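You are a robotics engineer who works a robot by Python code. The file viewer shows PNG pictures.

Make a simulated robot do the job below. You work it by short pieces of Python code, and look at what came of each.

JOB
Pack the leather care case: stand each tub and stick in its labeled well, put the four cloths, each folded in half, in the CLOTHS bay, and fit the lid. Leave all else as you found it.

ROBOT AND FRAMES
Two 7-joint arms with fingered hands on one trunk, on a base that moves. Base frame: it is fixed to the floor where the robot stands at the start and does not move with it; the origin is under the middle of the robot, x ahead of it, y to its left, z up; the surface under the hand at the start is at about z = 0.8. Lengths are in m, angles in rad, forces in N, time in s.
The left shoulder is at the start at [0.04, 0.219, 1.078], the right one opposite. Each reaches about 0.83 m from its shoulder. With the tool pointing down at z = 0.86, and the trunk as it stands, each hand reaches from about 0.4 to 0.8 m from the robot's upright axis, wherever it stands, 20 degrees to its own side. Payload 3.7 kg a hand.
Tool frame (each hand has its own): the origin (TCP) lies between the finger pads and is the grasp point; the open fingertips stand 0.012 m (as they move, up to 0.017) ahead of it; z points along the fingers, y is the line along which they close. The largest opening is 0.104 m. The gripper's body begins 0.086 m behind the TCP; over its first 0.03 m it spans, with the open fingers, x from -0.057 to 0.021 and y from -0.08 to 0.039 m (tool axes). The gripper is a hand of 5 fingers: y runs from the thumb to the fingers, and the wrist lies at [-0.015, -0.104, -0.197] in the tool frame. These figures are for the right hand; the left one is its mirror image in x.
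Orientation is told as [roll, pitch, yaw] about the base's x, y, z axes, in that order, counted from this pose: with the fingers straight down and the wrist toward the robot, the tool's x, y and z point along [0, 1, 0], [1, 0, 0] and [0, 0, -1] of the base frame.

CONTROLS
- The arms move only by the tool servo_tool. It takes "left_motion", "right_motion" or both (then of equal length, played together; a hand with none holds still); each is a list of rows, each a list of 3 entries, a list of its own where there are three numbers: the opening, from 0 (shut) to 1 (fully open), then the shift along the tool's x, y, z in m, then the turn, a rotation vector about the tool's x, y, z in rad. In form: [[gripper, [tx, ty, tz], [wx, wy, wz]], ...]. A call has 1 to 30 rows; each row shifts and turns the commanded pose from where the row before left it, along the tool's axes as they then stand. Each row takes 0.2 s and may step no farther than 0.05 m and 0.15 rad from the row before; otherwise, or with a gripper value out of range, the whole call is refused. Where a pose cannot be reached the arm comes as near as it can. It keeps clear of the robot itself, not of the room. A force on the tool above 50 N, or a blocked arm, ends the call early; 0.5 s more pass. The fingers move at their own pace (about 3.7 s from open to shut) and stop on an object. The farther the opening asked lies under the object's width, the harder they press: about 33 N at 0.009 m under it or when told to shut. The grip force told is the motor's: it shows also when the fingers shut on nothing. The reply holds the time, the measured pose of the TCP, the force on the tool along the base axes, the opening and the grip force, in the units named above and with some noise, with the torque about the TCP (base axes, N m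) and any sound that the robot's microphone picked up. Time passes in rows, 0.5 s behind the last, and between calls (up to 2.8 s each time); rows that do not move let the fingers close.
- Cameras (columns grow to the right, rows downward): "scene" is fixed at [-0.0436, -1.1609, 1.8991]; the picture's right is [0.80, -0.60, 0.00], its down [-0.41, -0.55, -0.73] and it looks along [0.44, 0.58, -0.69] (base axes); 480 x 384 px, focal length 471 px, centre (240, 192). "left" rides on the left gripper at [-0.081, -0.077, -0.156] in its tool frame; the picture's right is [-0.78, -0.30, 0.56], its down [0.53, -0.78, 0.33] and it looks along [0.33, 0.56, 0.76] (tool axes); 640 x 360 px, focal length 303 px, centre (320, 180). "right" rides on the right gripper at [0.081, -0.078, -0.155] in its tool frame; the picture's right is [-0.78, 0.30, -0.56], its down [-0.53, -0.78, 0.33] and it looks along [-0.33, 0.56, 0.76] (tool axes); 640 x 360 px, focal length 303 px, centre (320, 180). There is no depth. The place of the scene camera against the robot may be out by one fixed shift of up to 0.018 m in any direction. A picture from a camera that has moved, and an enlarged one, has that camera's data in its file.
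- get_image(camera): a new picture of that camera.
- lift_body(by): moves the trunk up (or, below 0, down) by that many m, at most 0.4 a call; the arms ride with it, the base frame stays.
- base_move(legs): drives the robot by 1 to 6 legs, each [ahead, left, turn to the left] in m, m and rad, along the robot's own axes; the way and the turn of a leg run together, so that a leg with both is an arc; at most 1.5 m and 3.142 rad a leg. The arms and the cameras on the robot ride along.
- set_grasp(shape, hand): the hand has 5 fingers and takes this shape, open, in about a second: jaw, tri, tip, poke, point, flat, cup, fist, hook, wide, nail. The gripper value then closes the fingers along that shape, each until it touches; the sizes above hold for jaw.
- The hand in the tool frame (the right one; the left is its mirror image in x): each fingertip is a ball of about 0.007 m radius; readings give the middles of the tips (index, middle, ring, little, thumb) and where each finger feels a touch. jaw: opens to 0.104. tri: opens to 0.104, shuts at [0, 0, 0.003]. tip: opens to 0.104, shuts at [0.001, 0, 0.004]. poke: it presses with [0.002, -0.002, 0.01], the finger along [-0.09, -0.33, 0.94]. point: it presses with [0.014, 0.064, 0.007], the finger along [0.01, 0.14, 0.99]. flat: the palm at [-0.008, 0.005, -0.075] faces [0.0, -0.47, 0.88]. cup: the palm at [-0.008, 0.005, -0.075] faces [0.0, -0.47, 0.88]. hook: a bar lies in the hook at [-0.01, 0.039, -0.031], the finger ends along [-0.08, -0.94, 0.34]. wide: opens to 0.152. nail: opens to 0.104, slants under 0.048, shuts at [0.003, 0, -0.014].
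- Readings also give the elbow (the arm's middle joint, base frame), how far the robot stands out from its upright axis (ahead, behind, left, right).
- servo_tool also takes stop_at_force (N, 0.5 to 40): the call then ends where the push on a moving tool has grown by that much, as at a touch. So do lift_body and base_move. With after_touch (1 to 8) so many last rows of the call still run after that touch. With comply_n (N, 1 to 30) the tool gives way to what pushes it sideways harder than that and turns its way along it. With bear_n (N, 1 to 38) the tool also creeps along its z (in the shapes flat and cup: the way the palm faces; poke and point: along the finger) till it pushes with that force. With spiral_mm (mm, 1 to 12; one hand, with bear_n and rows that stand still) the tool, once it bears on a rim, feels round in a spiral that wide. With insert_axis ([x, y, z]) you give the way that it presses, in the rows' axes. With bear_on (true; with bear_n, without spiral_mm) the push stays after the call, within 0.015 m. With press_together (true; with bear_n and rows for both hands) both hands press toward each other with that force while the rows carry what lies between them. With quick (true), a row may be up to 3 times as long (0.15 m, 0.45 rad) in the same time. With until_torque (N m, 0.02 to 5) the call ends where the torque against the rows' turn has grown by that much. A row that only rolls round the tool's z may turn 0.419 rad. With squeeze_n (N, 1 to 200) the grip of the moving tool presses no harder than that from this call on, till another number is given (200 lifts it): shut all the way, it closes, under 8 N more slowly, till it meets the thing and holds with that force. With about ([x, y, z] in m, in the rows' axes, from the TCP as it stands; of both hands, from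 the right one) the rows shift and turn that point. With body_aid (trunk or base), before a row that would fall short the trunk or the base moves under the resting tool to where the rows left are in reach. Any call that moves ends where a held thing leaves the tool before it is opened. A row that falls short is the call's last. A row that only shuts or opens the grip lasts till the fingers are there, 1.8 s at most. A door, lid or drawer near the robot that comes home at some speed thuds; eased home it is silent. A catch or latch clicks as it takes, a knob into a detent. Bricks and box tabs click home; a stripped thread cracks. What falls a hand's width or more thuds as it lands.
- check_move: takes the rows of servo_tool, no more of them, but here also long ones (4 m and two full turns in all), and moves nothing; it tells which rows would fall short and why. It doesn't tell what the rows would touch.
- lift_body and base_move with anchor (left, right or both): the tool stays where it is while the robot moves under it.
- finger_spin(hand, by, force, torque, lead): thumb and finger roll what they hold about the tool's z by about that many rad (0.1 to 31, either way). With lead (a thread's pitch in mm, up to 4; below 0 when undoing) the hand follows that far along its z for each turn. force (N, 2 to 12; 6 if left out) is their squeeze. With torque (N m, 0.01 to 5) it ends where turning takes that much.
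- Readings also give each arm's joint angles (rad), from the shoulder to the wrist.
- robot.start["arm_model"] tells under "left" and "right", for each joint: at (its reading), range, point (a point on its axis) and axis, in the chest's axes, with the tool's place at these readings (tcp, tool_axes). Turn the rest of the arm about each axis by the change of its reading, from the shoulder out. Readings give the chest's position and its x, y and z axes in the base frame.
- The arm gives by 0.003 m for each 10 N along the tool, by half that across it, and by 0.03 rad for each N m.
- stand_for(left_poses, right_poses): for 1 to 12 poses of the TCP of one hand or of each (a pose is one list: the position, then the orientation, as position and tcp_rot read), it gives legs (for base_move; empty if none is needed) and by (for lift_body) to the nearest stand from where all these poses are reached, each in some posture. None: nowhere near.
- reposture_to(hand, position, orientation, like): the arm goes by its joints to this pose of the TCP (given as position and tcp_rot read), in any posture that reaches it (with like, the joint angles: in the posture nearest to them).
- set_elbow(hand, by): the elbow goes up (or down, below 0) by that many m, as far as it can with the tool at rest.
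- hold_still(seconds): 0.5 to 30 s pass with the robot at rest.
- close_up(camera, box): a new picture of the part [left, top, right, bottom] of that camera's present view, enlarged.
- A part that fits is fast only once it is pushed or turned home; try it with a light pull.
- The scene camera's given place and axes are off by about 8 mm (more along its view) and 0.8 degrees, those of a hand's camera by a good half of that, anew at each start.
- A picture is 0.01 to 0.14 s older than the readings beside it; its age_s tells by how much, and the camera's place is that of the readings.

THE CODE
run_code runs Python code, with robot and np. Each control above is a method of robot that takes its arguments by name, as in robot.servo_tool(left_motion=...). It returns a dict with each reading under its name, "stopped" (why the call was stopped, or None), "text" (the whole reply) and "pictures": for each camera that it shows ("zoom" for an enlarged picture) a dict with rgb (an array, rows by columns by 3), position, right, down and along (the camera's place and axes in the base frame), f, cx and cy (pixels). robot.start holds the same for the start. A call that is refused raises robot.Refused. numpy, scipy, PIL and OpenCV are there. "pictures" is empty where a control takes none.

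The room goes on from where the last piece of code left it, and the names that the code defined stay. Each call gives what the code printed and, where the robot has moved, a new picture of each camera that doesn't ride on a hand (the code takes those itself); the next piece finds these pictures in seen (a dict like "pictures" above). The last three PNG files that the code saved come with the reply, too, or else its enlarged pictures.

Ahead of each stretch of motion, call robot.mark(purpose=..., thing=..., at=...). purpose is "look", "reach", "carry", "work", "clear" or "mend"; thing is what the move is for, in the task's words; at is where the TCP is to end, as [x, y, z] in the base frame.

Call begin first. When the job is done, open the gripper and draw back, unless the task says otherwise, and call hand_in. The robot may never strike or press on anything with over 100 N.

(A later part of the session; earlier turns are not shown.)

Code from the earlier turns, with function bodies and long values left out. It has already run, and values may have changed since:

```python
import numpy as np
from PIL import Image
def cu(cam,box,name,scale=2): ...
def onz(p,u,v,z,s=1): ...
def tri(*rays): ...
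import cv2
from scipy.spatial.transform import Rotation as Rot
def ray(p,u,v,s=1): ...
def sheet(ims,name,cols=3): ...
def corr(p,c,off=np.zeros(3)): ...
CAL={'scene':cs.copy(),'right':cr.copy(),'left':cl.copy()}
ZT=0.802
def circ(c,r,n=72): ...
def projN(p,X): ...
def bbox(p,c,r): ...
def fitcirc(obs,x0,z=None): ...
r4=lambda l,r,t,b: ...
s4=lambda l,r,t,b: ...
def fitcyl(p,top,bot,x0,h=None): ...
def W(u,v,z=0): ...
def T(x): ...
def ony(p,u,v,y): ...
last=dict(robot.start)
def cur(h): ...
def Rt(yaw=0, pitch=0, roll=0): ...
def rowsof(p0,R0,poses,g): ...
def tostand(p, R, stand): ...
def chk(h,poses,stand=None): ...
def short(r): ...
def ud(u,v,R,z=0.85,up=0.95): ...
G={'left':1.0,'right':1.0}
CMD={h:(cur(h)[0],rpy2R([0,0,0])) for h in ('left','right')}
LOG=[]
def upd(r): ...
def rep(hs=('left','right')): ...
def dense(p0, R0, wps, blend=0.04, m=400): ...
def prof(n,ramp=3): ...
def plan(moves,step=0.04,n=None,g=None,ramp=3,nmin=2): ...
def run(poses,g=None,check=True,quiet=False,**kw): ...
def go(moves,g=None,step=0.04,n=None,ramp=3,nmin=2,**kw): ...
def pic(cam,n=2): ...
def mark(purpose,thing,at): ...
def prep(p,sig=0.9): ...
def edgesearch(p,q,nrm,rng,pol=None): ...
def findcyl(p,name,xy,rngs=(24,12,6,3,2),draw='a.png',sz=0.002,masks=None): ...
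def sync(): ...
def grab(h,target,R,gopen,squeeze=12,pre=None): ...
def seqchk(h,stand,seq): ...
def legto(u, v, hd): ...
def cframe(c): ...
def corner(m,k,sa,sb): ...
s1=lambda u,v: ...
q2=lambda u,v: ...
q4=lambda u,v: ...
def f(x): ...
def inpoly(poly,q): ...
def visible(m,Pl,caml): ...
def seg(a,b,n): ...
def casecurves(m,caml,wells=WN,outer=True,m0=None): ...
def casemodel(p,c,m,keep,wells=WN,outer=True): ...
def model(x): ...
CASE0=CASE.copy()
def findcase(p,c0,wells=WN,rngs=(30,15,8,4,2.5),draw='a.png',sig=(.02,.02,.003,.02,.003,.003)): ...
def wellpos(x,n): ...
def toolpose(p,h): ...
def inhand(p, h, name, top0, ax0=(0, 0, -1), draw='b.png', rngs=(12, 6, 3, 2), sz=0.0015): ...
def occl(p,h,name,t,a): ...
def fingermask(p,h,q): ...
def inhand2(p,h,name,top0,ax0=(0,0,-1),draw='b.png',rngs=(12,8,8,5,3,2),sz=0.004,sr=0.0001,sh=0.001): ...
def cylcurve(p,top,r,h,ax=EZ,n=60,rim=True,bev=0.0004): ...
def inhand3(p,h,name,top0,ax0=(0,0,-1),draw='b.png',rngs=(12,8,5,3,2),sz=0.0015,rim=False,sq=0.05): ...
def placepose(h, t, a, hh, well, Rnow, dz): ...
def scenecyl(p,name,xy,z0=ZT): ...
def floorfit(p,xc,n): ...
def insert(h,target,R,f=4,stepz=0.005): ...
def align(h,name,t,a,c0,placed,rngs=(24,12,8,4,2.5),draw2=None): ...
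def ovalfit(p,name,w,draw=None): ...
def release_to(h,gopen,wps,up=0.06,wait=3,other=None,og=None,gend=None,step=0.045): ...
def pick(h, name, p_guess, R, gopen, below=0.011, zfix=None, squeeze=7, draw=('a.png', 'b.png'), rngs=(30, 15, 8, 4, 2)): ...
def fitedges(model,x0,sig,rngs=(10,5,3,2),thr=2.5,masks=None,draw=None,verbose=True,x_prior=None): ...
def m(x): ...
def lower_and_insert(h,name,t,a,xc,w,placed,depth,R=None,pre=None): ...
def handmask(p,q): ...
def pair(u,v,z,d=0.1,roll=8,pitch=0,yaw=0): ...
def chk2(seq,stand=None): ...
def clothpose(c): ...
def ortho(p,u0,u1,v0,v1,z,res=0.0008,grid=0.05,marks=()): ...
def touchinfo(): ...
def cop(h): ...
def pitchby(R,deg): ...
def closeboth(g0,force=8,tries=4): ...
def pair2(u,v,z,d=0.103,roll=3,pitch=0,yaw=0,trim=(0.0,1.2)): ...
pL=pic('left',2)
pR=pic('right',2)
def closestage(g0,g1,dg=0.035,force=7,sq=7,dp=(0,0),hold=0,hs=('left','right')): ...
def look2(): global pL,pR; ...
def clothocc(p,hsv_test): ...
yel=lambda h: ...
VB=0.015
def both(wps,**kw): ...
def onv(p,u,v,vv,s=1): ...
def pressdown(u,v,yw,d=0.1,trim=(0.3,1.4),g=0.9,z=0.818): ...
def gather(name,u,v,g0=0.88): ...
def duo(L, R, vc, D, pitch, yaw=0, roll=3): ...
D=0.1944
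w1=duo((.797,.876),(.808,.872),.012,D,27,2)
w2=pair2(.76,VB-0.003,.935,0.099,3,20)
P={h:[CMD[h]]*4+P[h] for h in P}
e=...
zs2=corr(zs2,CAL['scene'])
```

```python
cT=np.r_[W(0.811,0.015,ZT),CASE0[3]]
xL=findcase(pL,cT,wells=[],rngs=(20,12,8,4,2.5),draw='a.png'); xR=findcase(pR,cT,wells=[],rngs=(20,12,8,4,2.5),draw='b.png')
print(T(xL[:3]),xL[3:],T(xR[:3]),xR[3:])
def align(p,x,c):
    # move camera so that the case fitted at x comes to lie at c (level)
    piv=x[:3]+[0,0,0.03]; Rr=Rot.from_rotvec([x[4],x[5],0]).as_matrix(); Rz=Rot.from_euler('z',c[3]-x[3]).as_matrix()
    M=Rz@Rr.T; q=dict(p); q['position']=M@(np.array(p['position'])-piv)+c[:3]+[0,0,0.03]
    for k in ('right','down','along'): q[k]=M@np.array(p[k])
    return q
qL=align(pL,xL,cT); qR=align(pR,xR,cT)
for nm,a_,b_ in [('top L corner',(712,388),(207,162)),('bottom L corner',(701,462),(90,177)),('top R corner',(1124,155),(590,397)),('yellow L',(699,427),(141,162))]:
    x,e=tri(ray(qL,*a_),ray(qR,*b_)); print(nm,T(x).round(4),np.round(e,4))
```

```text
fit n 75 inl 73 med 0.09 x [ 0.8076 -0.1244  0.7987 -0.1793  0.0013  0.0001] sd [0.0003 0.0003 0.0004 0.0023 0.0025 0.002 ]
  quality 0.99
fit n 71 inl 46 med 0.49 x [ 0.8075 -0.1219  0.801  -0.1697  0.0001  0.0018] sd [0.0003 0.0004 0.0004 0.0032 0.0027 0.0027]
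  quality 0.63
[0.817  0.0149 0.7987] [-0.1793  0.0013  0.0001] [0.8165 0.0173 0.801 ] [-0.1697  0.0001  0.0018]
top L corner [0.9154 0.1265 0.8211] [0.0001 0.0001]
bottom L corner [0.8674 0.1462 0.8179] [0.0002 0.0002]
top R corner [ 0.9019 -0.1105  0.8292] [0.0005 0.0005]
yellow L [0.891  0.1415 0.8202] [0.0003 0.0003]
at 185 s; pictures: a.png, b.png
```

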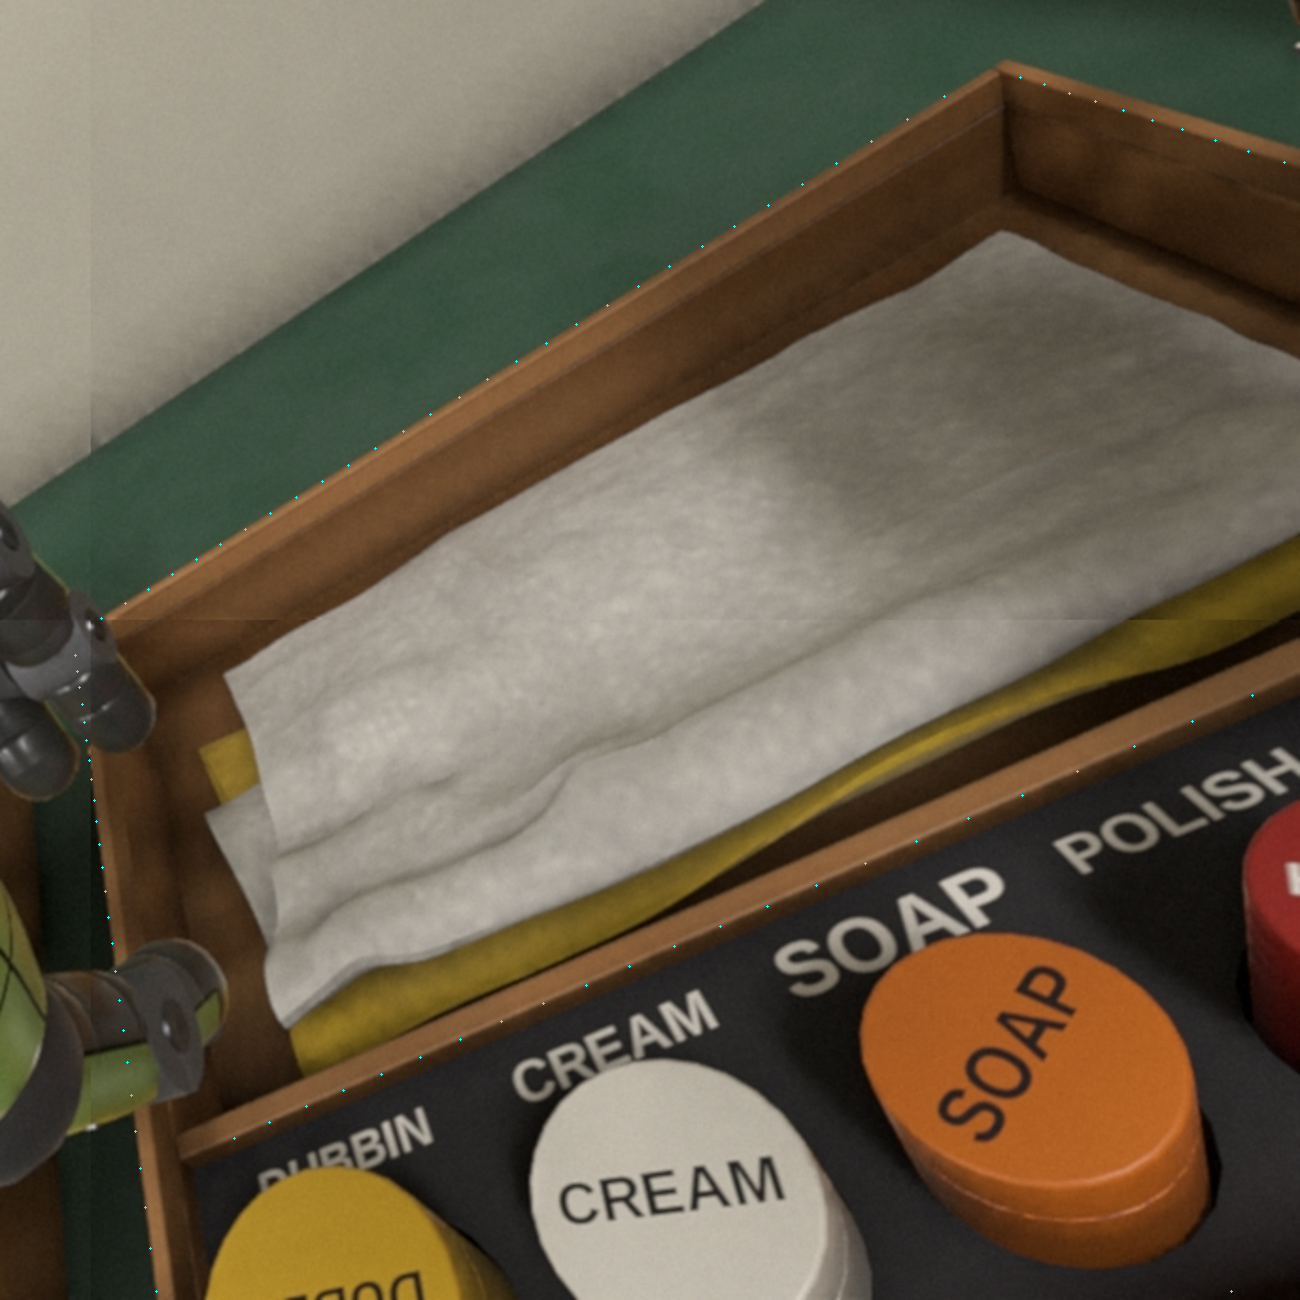

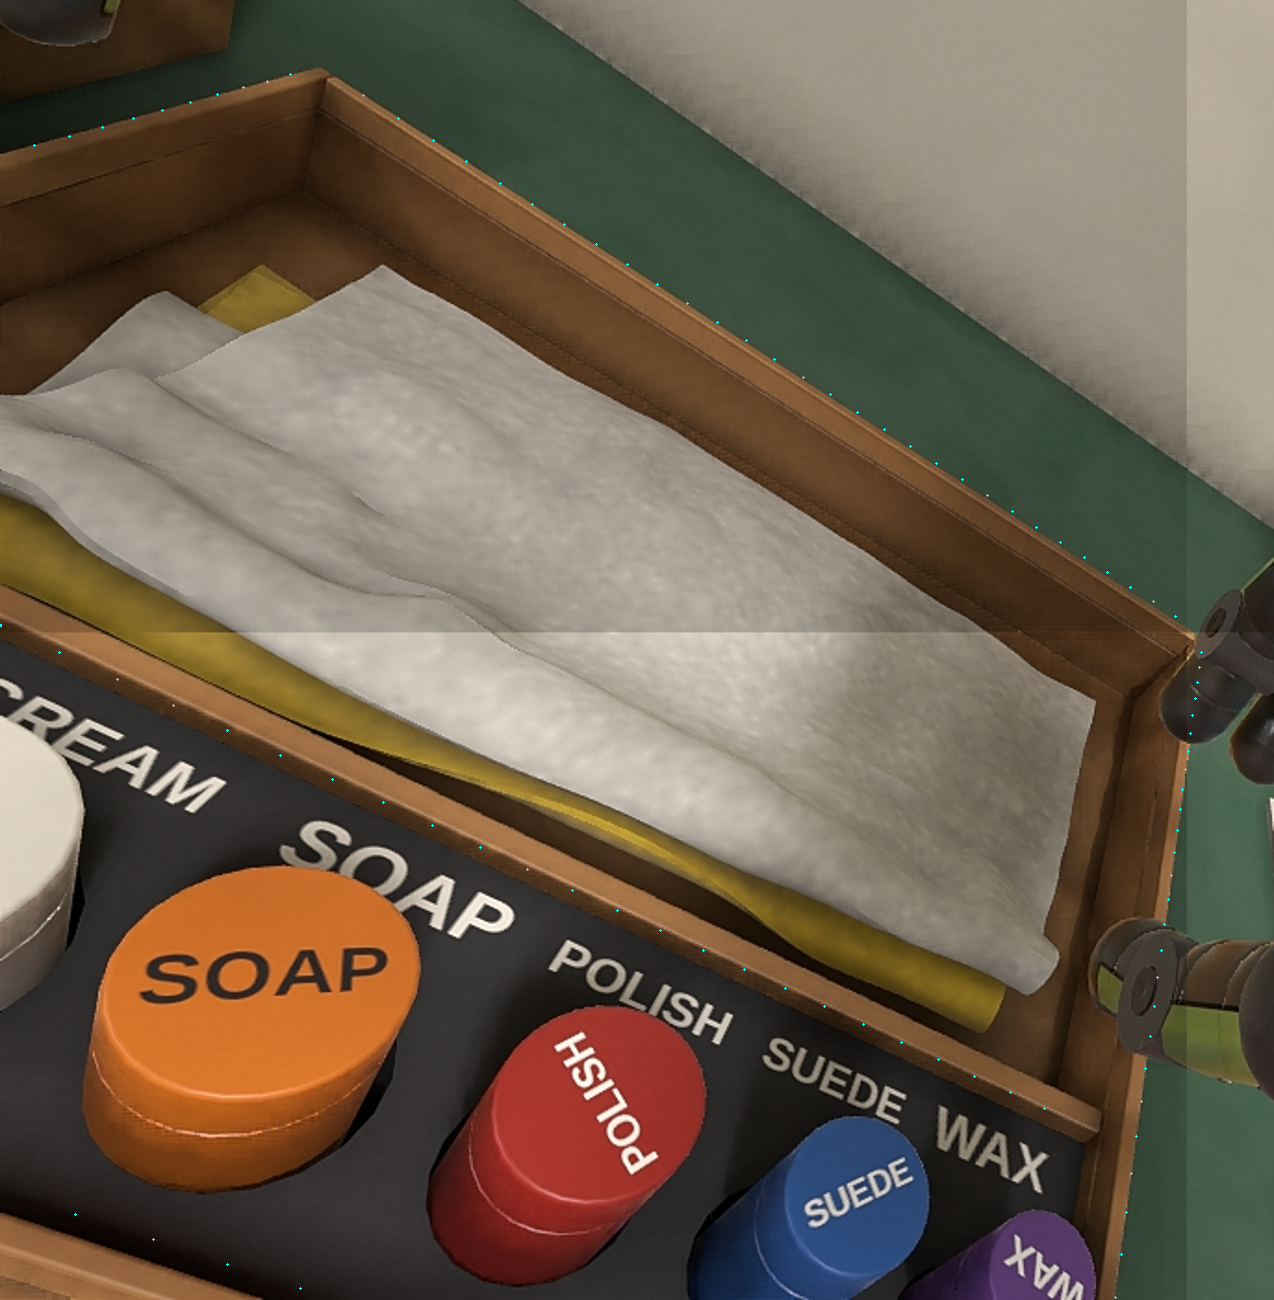

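```python
cT=np.array(CASE0,float)
qL=align(pL,xL,cT); qR=align(pR,xR,cT)
def sweep(qa,qb,u0=0.765,u1=0.945,v0=-0.13,v1=0.16,zs_=np.arange(0.808,0.865,0.001),res=0.0005,win=9):
    sc=[]
    for zz in zs_:
        ims=[]
        for q in (qa,qb):
            g=np.array(ortho(q,u0,u1,v0,v1,zz,res,grid=5)).astype(np.float32).mean(2); g=np.log(g+5)
            g=cv2.GaussianBlur(g,(0,0),1.2)-cv2.GaussianBlur(g,(0,0),5); g=np.clip(g,-0.02,0.02); ims.append(g)
        a,b=ims; B=lambda x:cv2.GaussianBlur(x,(0,0),sigmaX=win*1.6,sigmaY=win*0.7)
        sc.append(B(a*b)/np.sqrt(B(a*a)*B(b*b)+1e-14))
    sc=np.array(sc); return zs_[sc.argmax(0)],sc.max(0)
H,C=sweep(qL,qR)
us=np.arange(0.78,0.93,0.01)
print('v     '+' '.join('%5.2f'%u for u in us))
for v in np.arange(0.12,-0.11,-0.02):
    j=int((0.16-v)/0.0005)
    print('%5.2f '%v+' '.join(('%5d'%round(H[int((0.945-u)/0.0005),j]*1000) if C[int((0.945-u)/0.0005),j]>0.55 else '    .') for u in us))
im=cv2.applyColorMap(np.clip((H-0.808)/0.05*255,0,255).astype(np.uint8),cv2.COLORMAP_JET)[...,::-1].copy(); im[C<0.5]=0
sheet([Image.fromarray(im),ortho(qL,0.765,0.945,-0.13,0.16,0.83,0.0005)],'a.png',2)
```

```text
v      0.78  0.79  0.80  0.81  0.82  0.83  0.84  0.85  0.86  0.87  0.88  0.89  0.90  0.91  0.92  0.93
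 0.12     .     .     .   812   830   831   826   825   826   826   824   824   821   819   817   813
 0.10   854   842   843   835   831   829   824   823   827   827   826   823   822   821   817   811
 0.08   844   842   840   834   830   827   823   822   827   828   826   824   822   820   817   811
 0.06   838   829   816   836   831   825   822   821   823   825   824   824   823   823   819   813
 0.04   832   831   817     .   832   825   823   822   823   825   826   826   825   822   819   812
 0.02   831   831   841   836   827   824     .     .   823   825   827   826   824   821   819   812
-0.00   828   830   842   836   827   825   823     .     .   827   827   826   824   820   819   850
-0.02   827   821   821   809   828   827   825   823   822     .     .     .   822     .   856   850
-0.04   827   820   820   809   828   826   808     .   824   824     .     .     .     .     .   850
-0.06   823   818   822   811   824   812   813   811     .     .     .     .     .     .     .   810
-0.08     .     .   822   812     .   828     .     .     .     .     .     .     .     .     .     .
-0.10     .     .     .     .     .     .   832   862     .   833   832   830     .     .     .   808
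at 185 s; pictures: a.png
```

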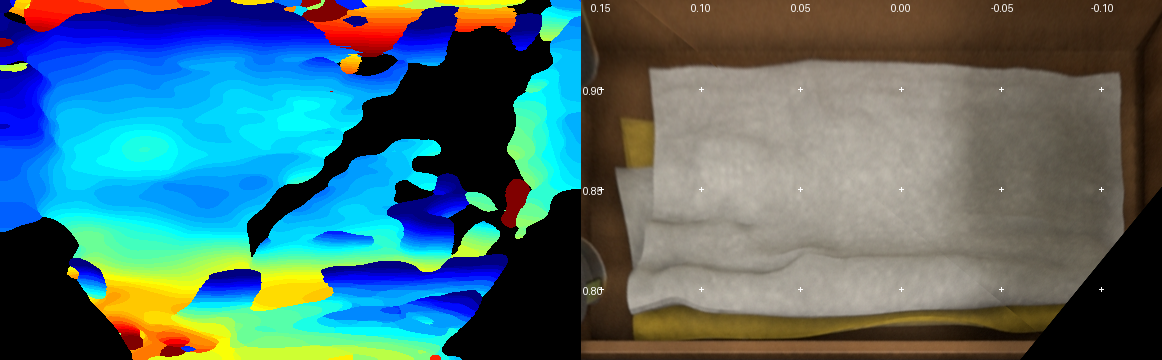

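```python
mark('mend','white cloth',W(0.847,0.098,0.83))
r=upd(robot.set_grasp(shape='poke',hand='left'))
print(last['left_fingertips'],last['left_width'],G)
sync()
for pit in (0,5,10,15,20):
    R_=Rt(0,pit,0)
    o=pair2(0.8,0,0.9,0.1,8,pit)['left'][1]
    print(pit,[ (T(o@np.array(t))*1000).round().astype(int).tolist() for t in last['left_fingertips']], chk and robot.check_move(left_motion=rowsof(*cur('left'),[(W(0.847,0.098,0.832),o),(W(0.82,0.098,0.832),o)],0.3))['text'][:120])
look2()
z=cu('scene',[185,85,265,149],'c.png',2)
```

```text
[[-0.0026, 0.0043, 0.0038], [0.0093, -0.0044, -0.043], [0.0257, -0.0068, -0.0518], [0.0381, -0.0095, -0.056], [-0.0109, 0.0026, -0.039]] 0.0 {'left': 0.32, 'right': 0.32}
0 [[4, -3, -3], [-4, 15, 41], [-7, 33, 48], [-10, 46, 50], [3, -5, 40]] every row is in reach
left fingertips at the last pose, as now bent (base frame): [[0.829, -0.047, 0.828], [0.824, -0.02
5 [[5, -3, -3], [-8, 15, 41], [-11, 33, 47], [-14, 46, 49], [-1, -5, 40]] every row is in reach
left fingertips at the last pose, as now bent (base frame): [[0.829, -0.047, 0.828], [0.82, -0.028
10 [[5, -3, -3], [-12, 15, 40], [-15, 33, 46], [-18, 46, 48], [-4, -5, 40]] every row is in reach
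left fingertips at the last pose, as now bent (base frame): [[0.829, -0.047, 0.829], [0.817, -0.02
15 [[5, -3, -2], [-15, 15, 39], [-19, 33, 44], [-22, 46, 46], [-8, -5, 39]] every row is in reach
left fingertips at the last pose, as now bent (base frame): [[0.829, -0.047, 0.829], [0.813, -0.02
20 [[5, -3, -2], [-18, 15, 37], [-23, 33, 43], [-26, 46, 44], [-11, -5, 39]] every row is in reach
left fingertips at the last pose, as now bent (base frame): [[0.83, -0.047, 0.83], [0.81, -0.026,
at 187 s; pictures: scene, a.png, b.png, c.png
```

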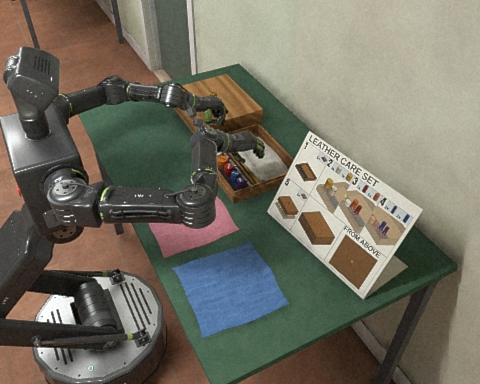

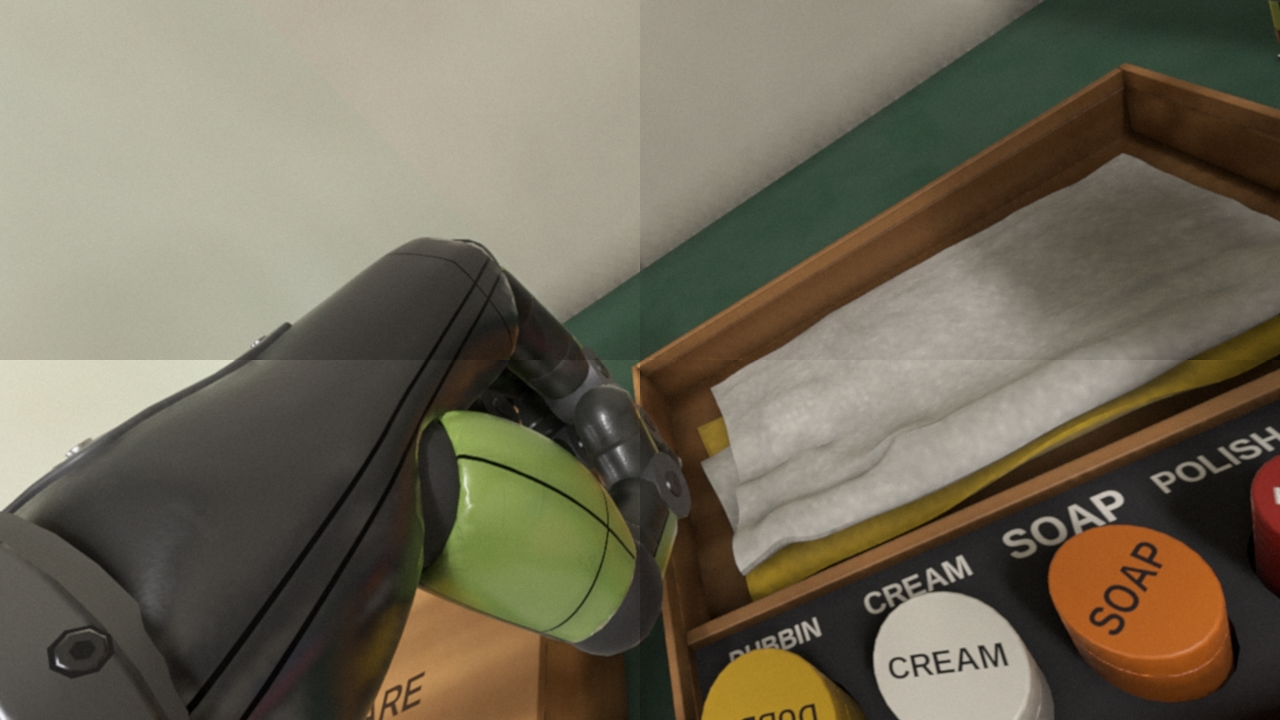

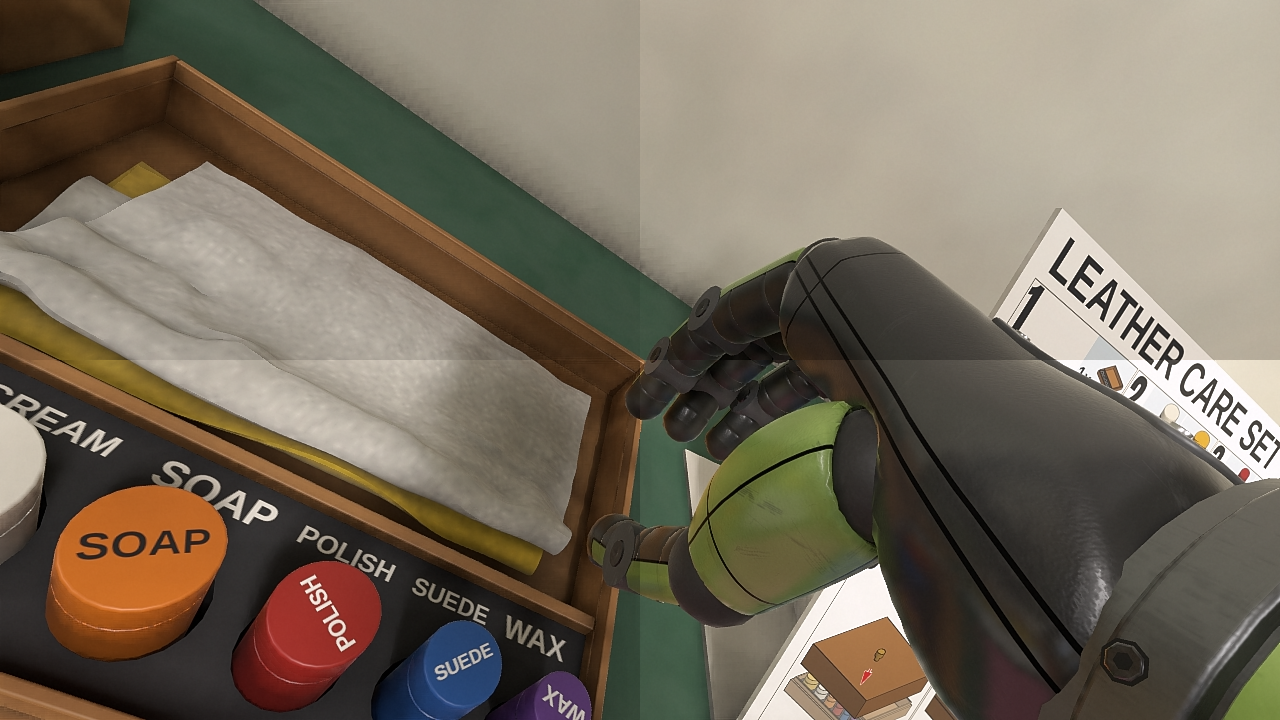

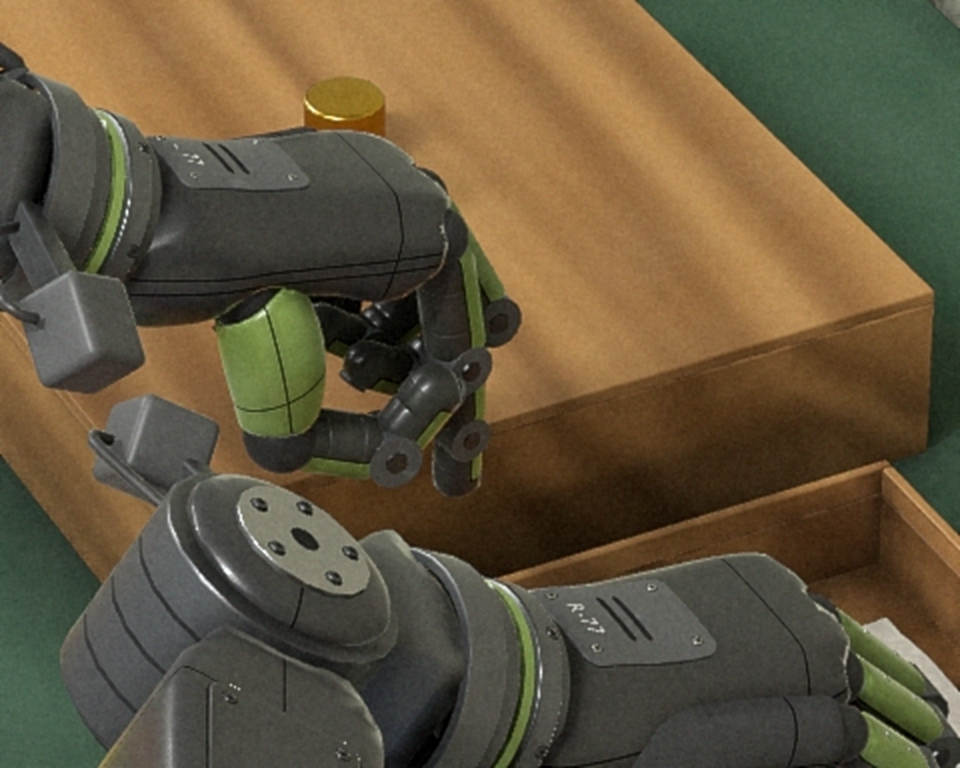

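```python
G['left']=0.0
oP=pair2(0.8,0,0.9,0.1,3,9)['left'][1]
sync()
r=go({'left':[(W(0.835,0.105,0.90),oP,0.03),(W(0.843,0.104,0.838),oP)]},g={'left':0.0},step=0.025)
r=insert('left',W(0.843,0.104,0.822),oP,f=1.5,stepz=0.002)
print(last['left_fingertips'][0])
look2()
```

```text
left T [0.8435 0.1034 0.8376] err [ 0.4 -0.7 -0.4] [ 0.005 -0.003 -0.001] F [-0.2, 0.1, 0.0] w 0.0 ff 0.1 elb [0.483  0.3169 0.9942] q [1.267, 0.311, -1.218, 1.145, 0.634, -1.08, 0.894]
t 188.8 stopped None base [0.1532, -0.0011, -0.174] chest z 1.0785
left T [0.8424 0.1043 0.8223] err [-0.5  0.4  0.3] [-0.001  0.003 -0.   ] F [0.4, -0.1, 0.5] w 0.0 ff 0.0 elb [0.4811 0.3175 0.9861] q [1.241, 0.312, -1.218, 1.136, 0.623, -1.054, 0.899]
t 190.9 stopped None base [0.1532, -0.0011, -0.174] chest z 1.0785
[-0.0017, -0.0001, 0.0033]
at 191 s; pictures: scene, a.png, b.png
```

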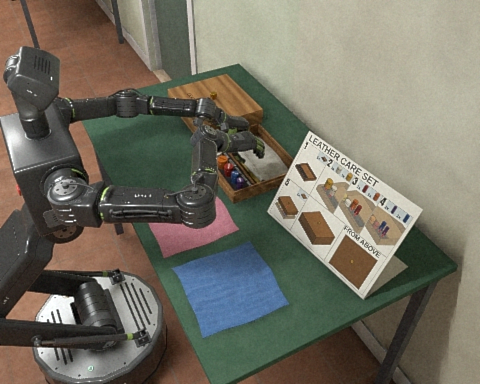

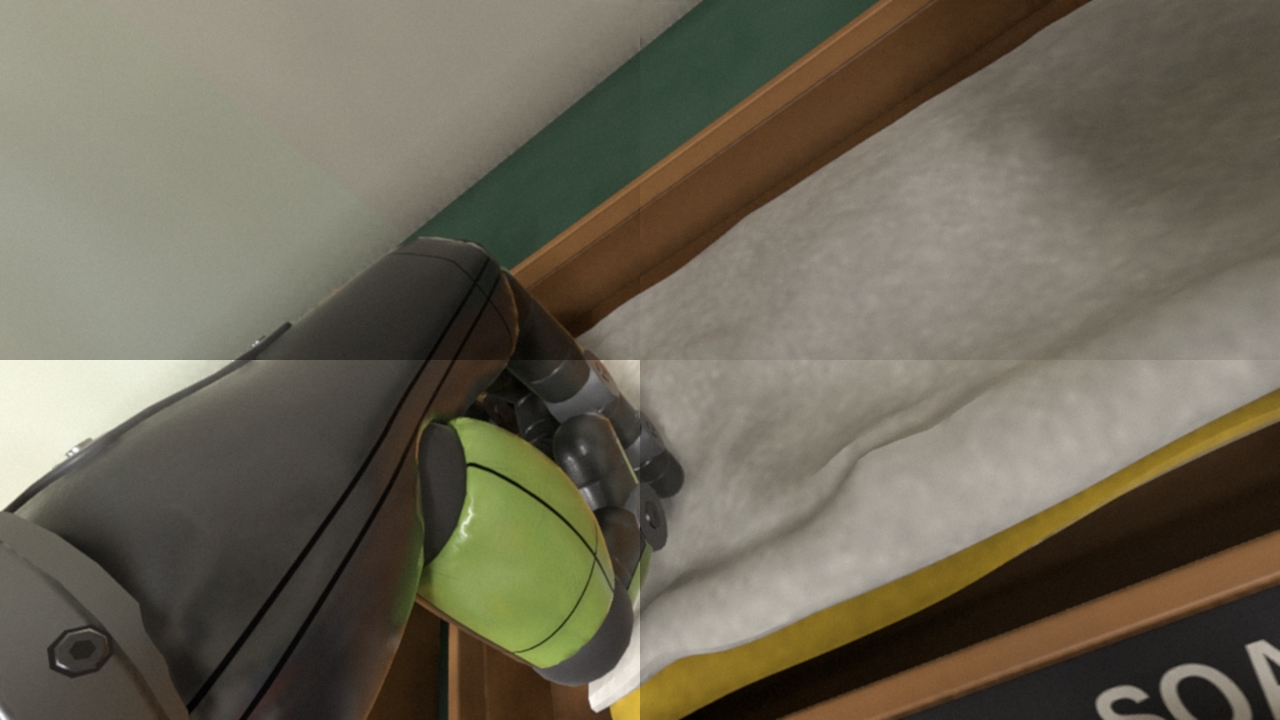

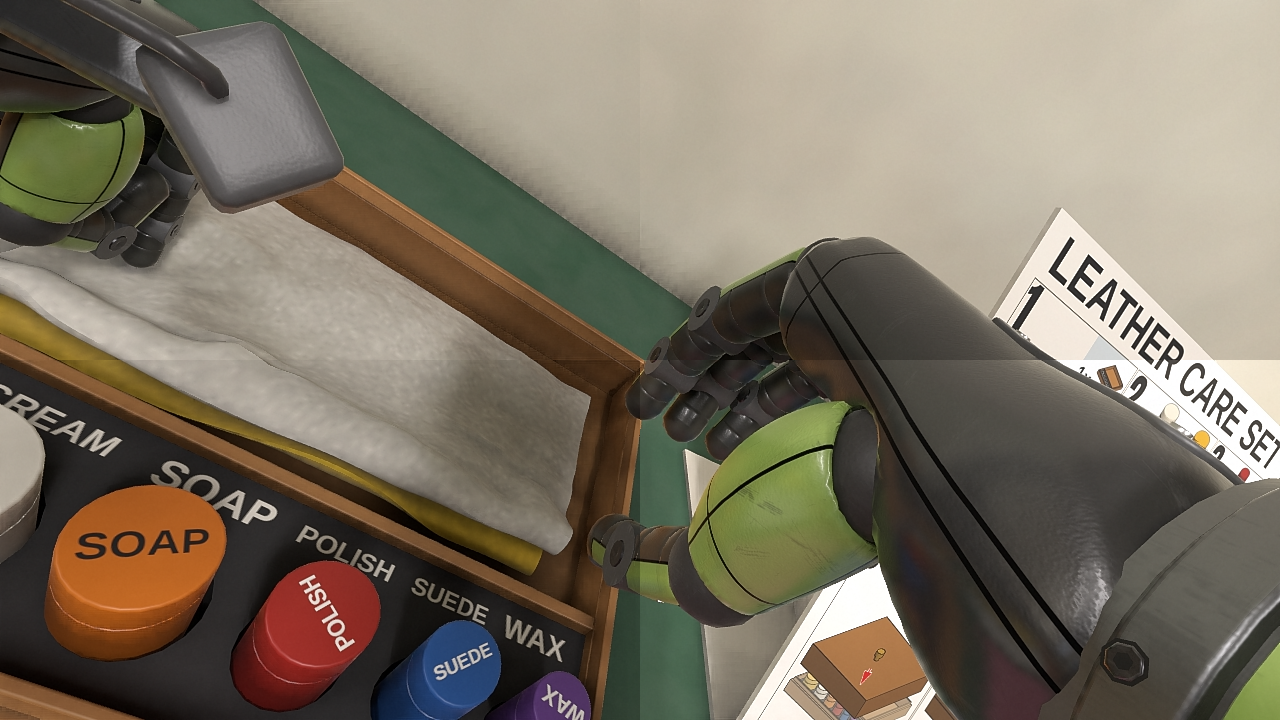

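```python
pL0,pR0=pL,pR
sync()
r=go({'left':[(W(0.8295,0.1045,0.8232),oP)]},g={'left':0.0},step=0.004,ramp=1)
print(last['left_fingertips'][0])
look2()
sheet([ortho(p,0.74,0.96,-0.13,0.18,0.825,0.0005) for p in (pL0,pL,pR0,pR)],'c.png',2)
```

```text
left T [0.8299 0.1044 0.8235] err [ 0.4 -0.2  0.3] [-0.006 -0.002 -0.001] F [-0.1, -0.2, 0.0] w 0.0 ff 0.0 elb [0.4779 0.3302 0.9849] q [1.239, 0.353, -1.243, 1.225, 0.614, -1.077, 0.956]
t 192.2 stopped None base [0.1532, -0.0011, -0.174] chest z 1.0778
[-0.0017, -0.0001, 0.0033]
at 192 s; pictures: scene, a.png, b.png, c.png
```

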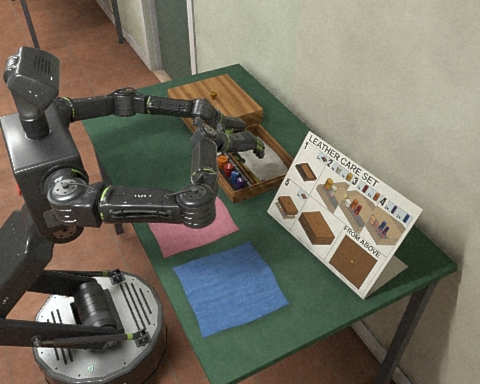

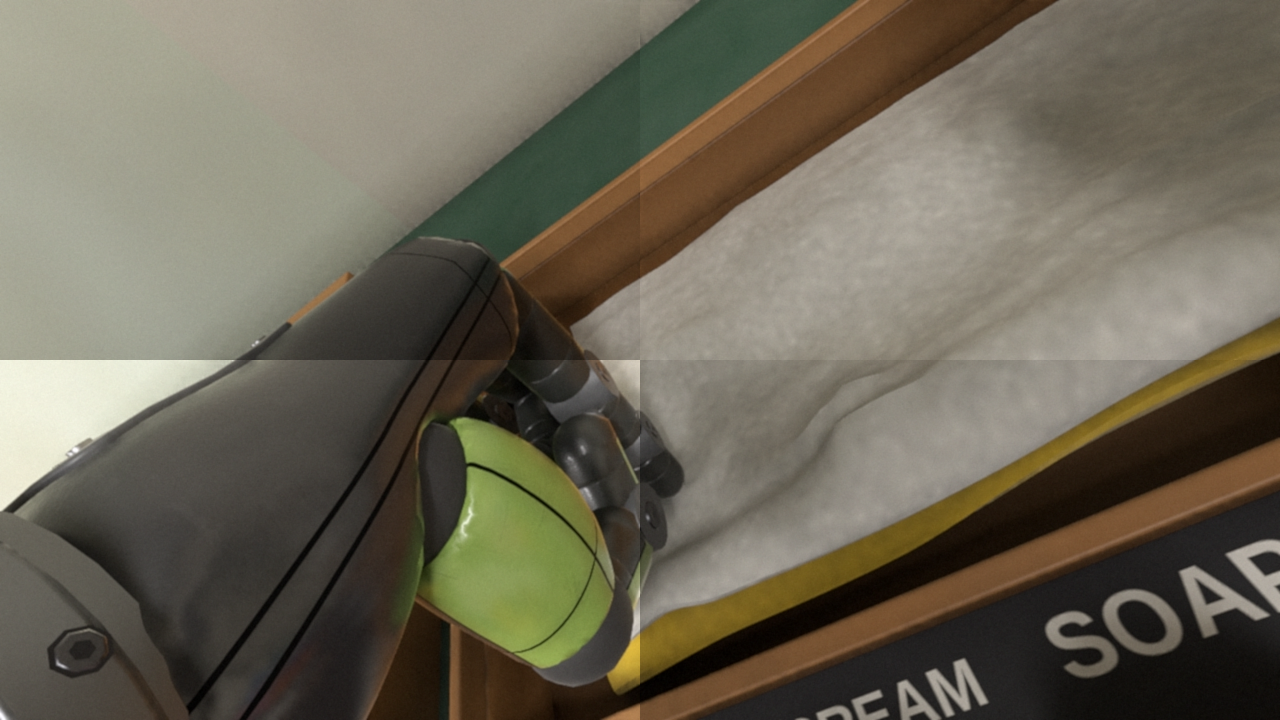

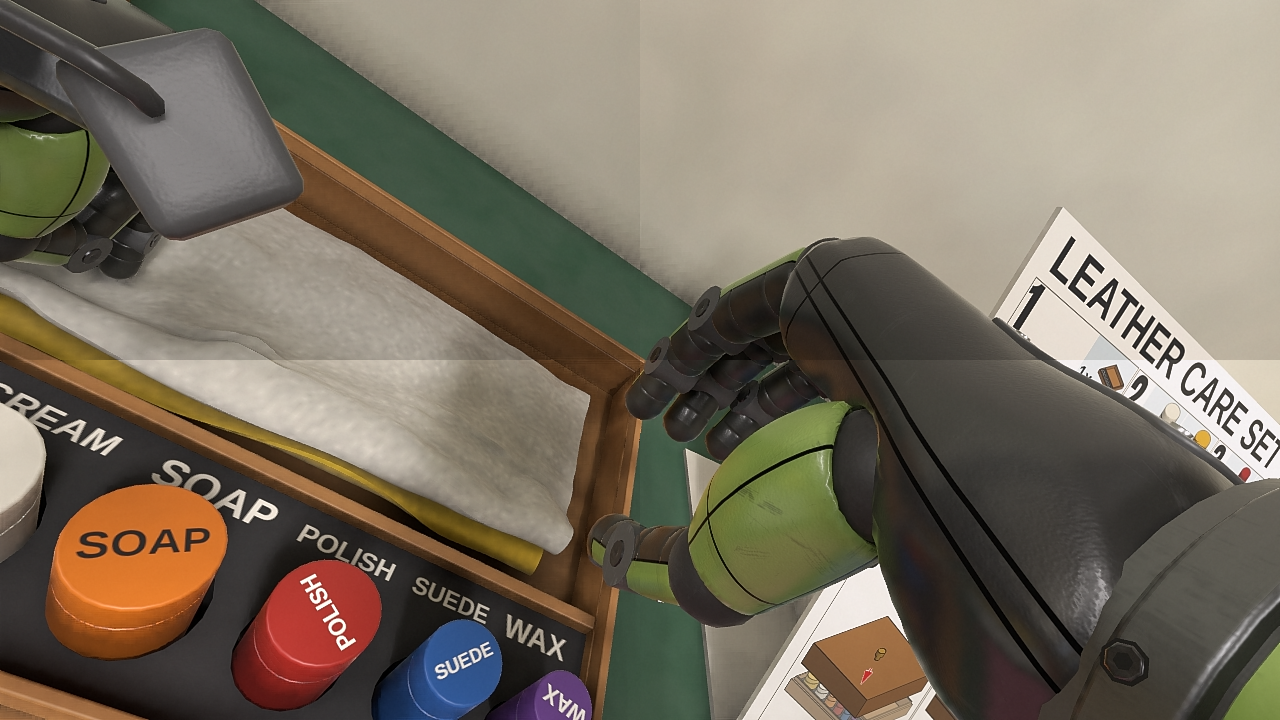

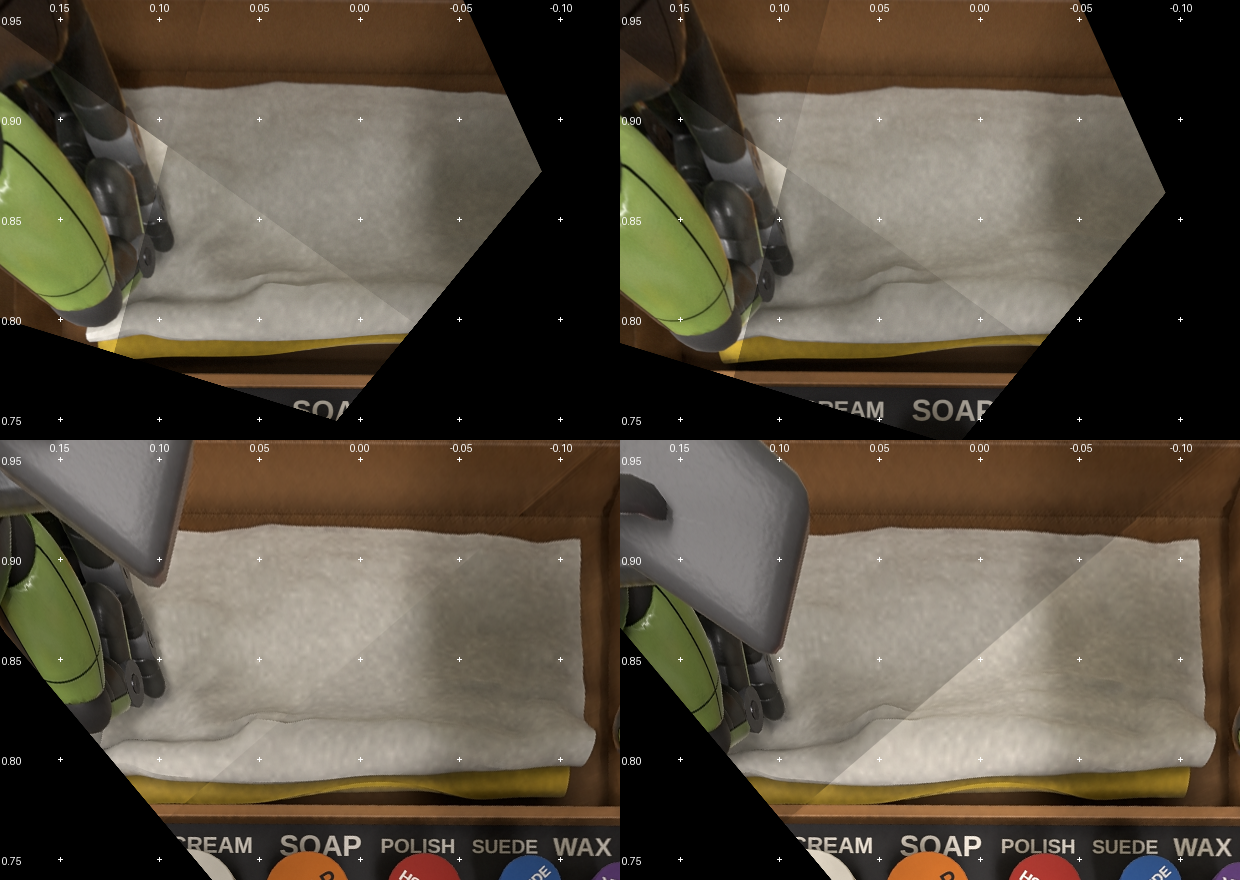

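```python
sync()
for pit in (9,12,15,18,21):
    o=pair2(0.8,0,0.9,0.1,3,pit)['left'][1]
    ps=[(W(0.83,0.104,0.84),oP),(W(0.907,0.108,0.84),o),(W(0.908,0.108,0.818),o),(W(0.88,0.108,0.818),o)]
    print(pit,robot.check_move(left_motion=rowsof(*cur('left'),ps,0.0))['text'][:200])
# hem place now
for px in [(572,326),(600,307),(660,268)]:
    print([T(onz(pL,*px,zz)).round(4).tolist() for zz in (0.815,0.82)])
xl=findcase(pL,xL[:4],wells=[],rngs=(12,8,4,2.5),draw=None); print(T(xl[:3]))
```

```text
9 every row is in reach
left fingertips at the last pose, as now bent (base frame): [[0.886, -0.046, 0.815], [0.876, -0.03, 0.863], [0.875, -0.014, 0.87], [0.874, -0.001, 0.876], [0.876, -0.046, 0.858]]
12 every row is in reach
left fingertips at the last pose, as now bent (base frame): [[0.886, -0.046, 0.815], [0.874, -0.03, 0.862], [0.873, -0.013, 0.869], [0.871, 0.0, 0.875], [0.874, -0.045, 0.857]]
15 every row is in reach
left fingertips at the last pose, as now bent (base frame): [[0.886, -0.046, 0.815], [0.872, -0.03, 0.862], [0.87, -0.013, 0.868], [0.869, 0.0, 0.874], [0.872, -0.045, 0.857]]
18 every row is in reach
left fingertips at the last pose, as now bent (base frame): [[0.886, -0.046, 0.815], [0.87, -0.029, 0.861], [0.868, -0.012, 0.867], [0.866, 0.0, 0.872], [0.87, -0.045, 0.856]]
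21 every row is in reach
left fingertips at the last pose, as now bent (base frame): [[0.886, -0.046, 0.815], [0.867, -0.029, 0.86], [0.865, -0.012, 0.865], [0.863, 0.001, 0.871], [0.868, -0.044, 0.855]]
[[0.9252, 0.127, 0.815], [0.919, 0.1241, 0.82]]
[[0.9253, 0.1119, 0.815], [0.919, 0.1094, 0.82]]
[[0.9245, 0.0813, 0.815], [0.9183, 0.0799, 0.82]]
fit n 30 inl 29 med 0.18 x [ 0.8053 -0.126   0.8011 -0.179   0.0008 -0.0005] sd [0.0003 0.0009 0.0005 0.0031 0.0027 0.003 ]
  quality 1.0
[0.815  0.013  0.8011]
at 192 s; pictures: scene
```

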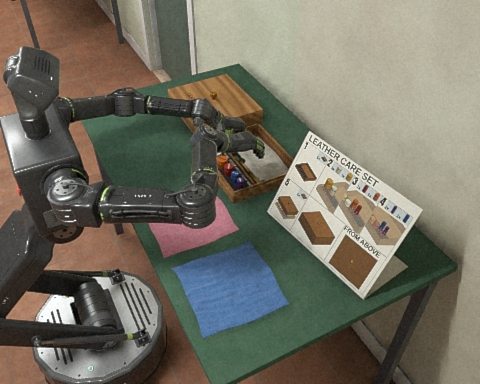

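```python
oP=pair2(0.8,0,0.9,0.1,3,14)['left'][1]
mark('mend','white cloth',W(0.885,0.112,0.82))
sync()
r=go({'left':[(W(0.836,0.105,0.848),CMD['left'][1],0.015),(W(0.905,0.110,0.848),oP,0.015),(W(0.9085,0.110,0.824),oP)]},g={'left':0.0},step=0.018)
pL0=pic('left',2)
r=run({'left':[CMD['left']]*5},g={'left':0.0},bear_n=4)
print(last['left_fingertips'][0],LOG[-1].get('left_mean force'))
look2()
sheet([ortho(p,0.74,0.96,-0.13,0.18,0.82,0.0005) for p in (pL0,pL)],'c.png',2)
```

```text
left T [0.9087 0.1098 0.8239] err [ 0.1 -0.3 -0.1] [ 0.006  0.004 -0.003] F [0.1, -0.3, 0.2] w 0.0 ff 0.1 elb [0.4942 0.264  1.0009] q [1.3, 0.141, -1.204, 0.707, 0.644, -0.805, 0.733]
t 194.3 stopped None base [0.1532, -0.0011, -0.174] chest z 1.0779
left T [0.909  0.1098 0.8188] err [0. 0. 0.] [0. 0. 0.] F [0.3, -0.3, 4.6] w 0.0 ff 0.0 elb [0.4943 0.264  0.998 ] q [1.292, 0.14, -1.204, 0.7, 0.637, -0.791, 0.737]
t 195.8 stopped None base [0.1533, -0.0011, -0.174] chest z 1.0779
[-0.0017, -0.0001, 0.0033] [0.23, -0.1, 1.65]
at 196 s; pictures: scene, a.png, b.png, c.png
```

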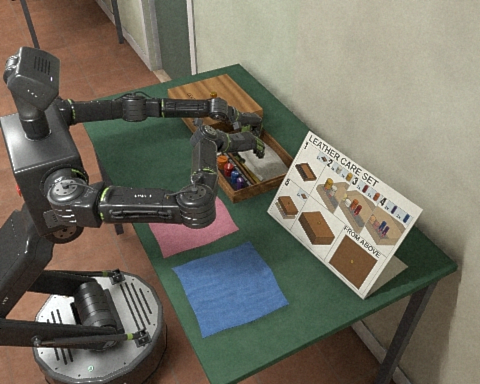

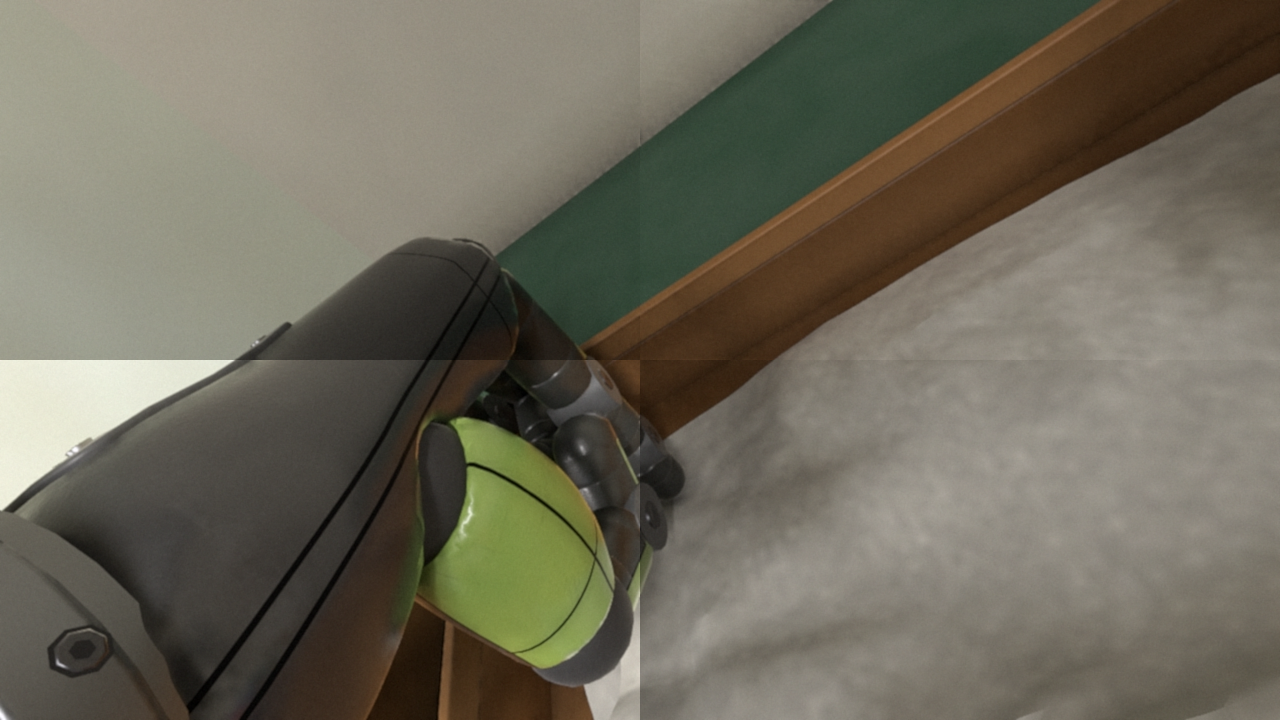

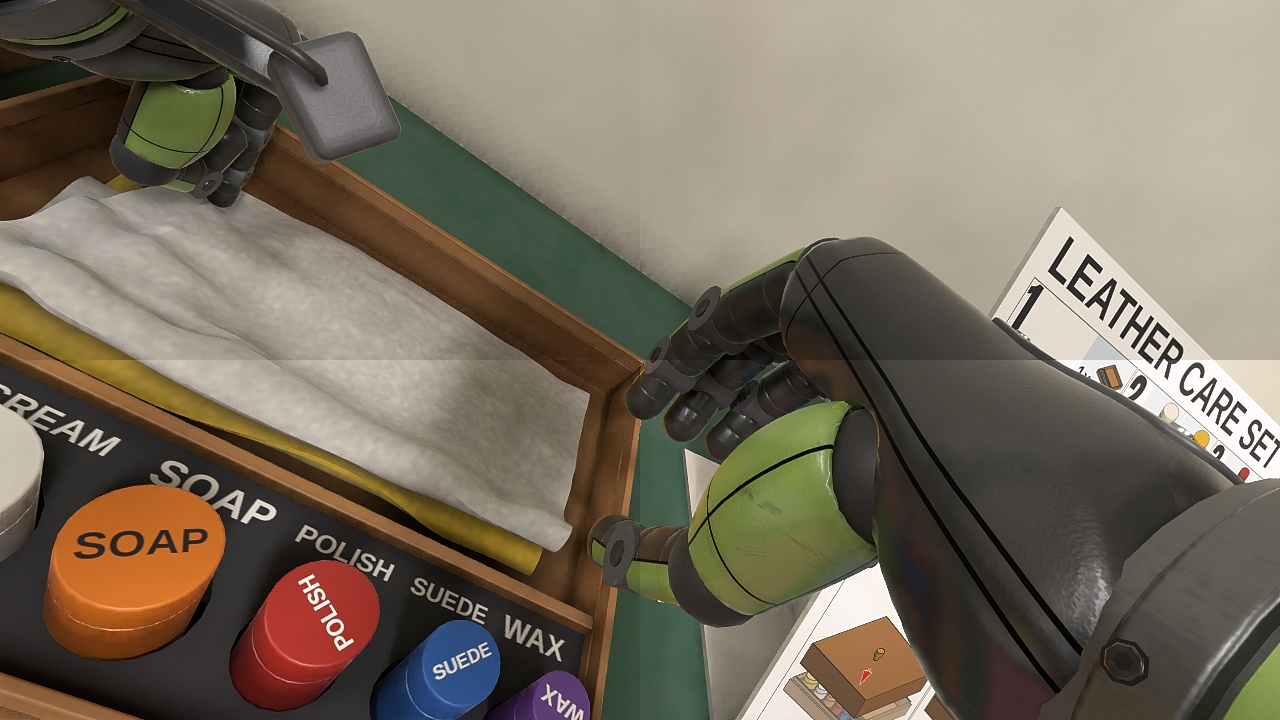

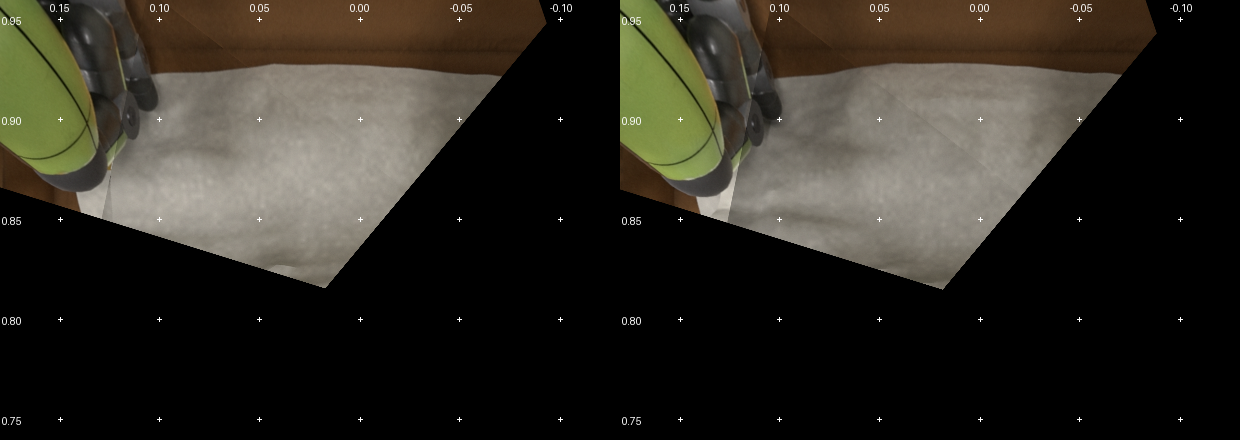

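```python
pL0,pR0=pL,pR
sync(); p0,R0_=CMD['left']
ps=[(p0+W(-0.003*k,0.0005*k,0),R0_) for k in range(1,7)]
r=run({'left':ps},g={'left':0.0},bear_n=4)
print(last['left_fingertips'][0])
look2()
sheet([ortho(p,0.74,0.96,-0.13,0.18,0.82,0.0005) for p in (pL0,pL,pR0,pR)],'c.png',2)
```

```text
left T [0.8914 0.1128 0.8185] err [0. 0. 0.] [0. 0. 0.] F [2.5, -0.6, 3.4] w 0.0 ff 0.1 elb [0.4877 0.2902 0.988 ] q [1.255, 0.222, -1.208, 0.883, 0.583, -0.857, 0.824]
t 197.4 stopped None base [0.1533, -0.0011, -0.174] chest z 1.0779
[-0.0017, -0.0001, 0.0033]
at 197 s; pictures: scene, a.png, b.png, c.png
```

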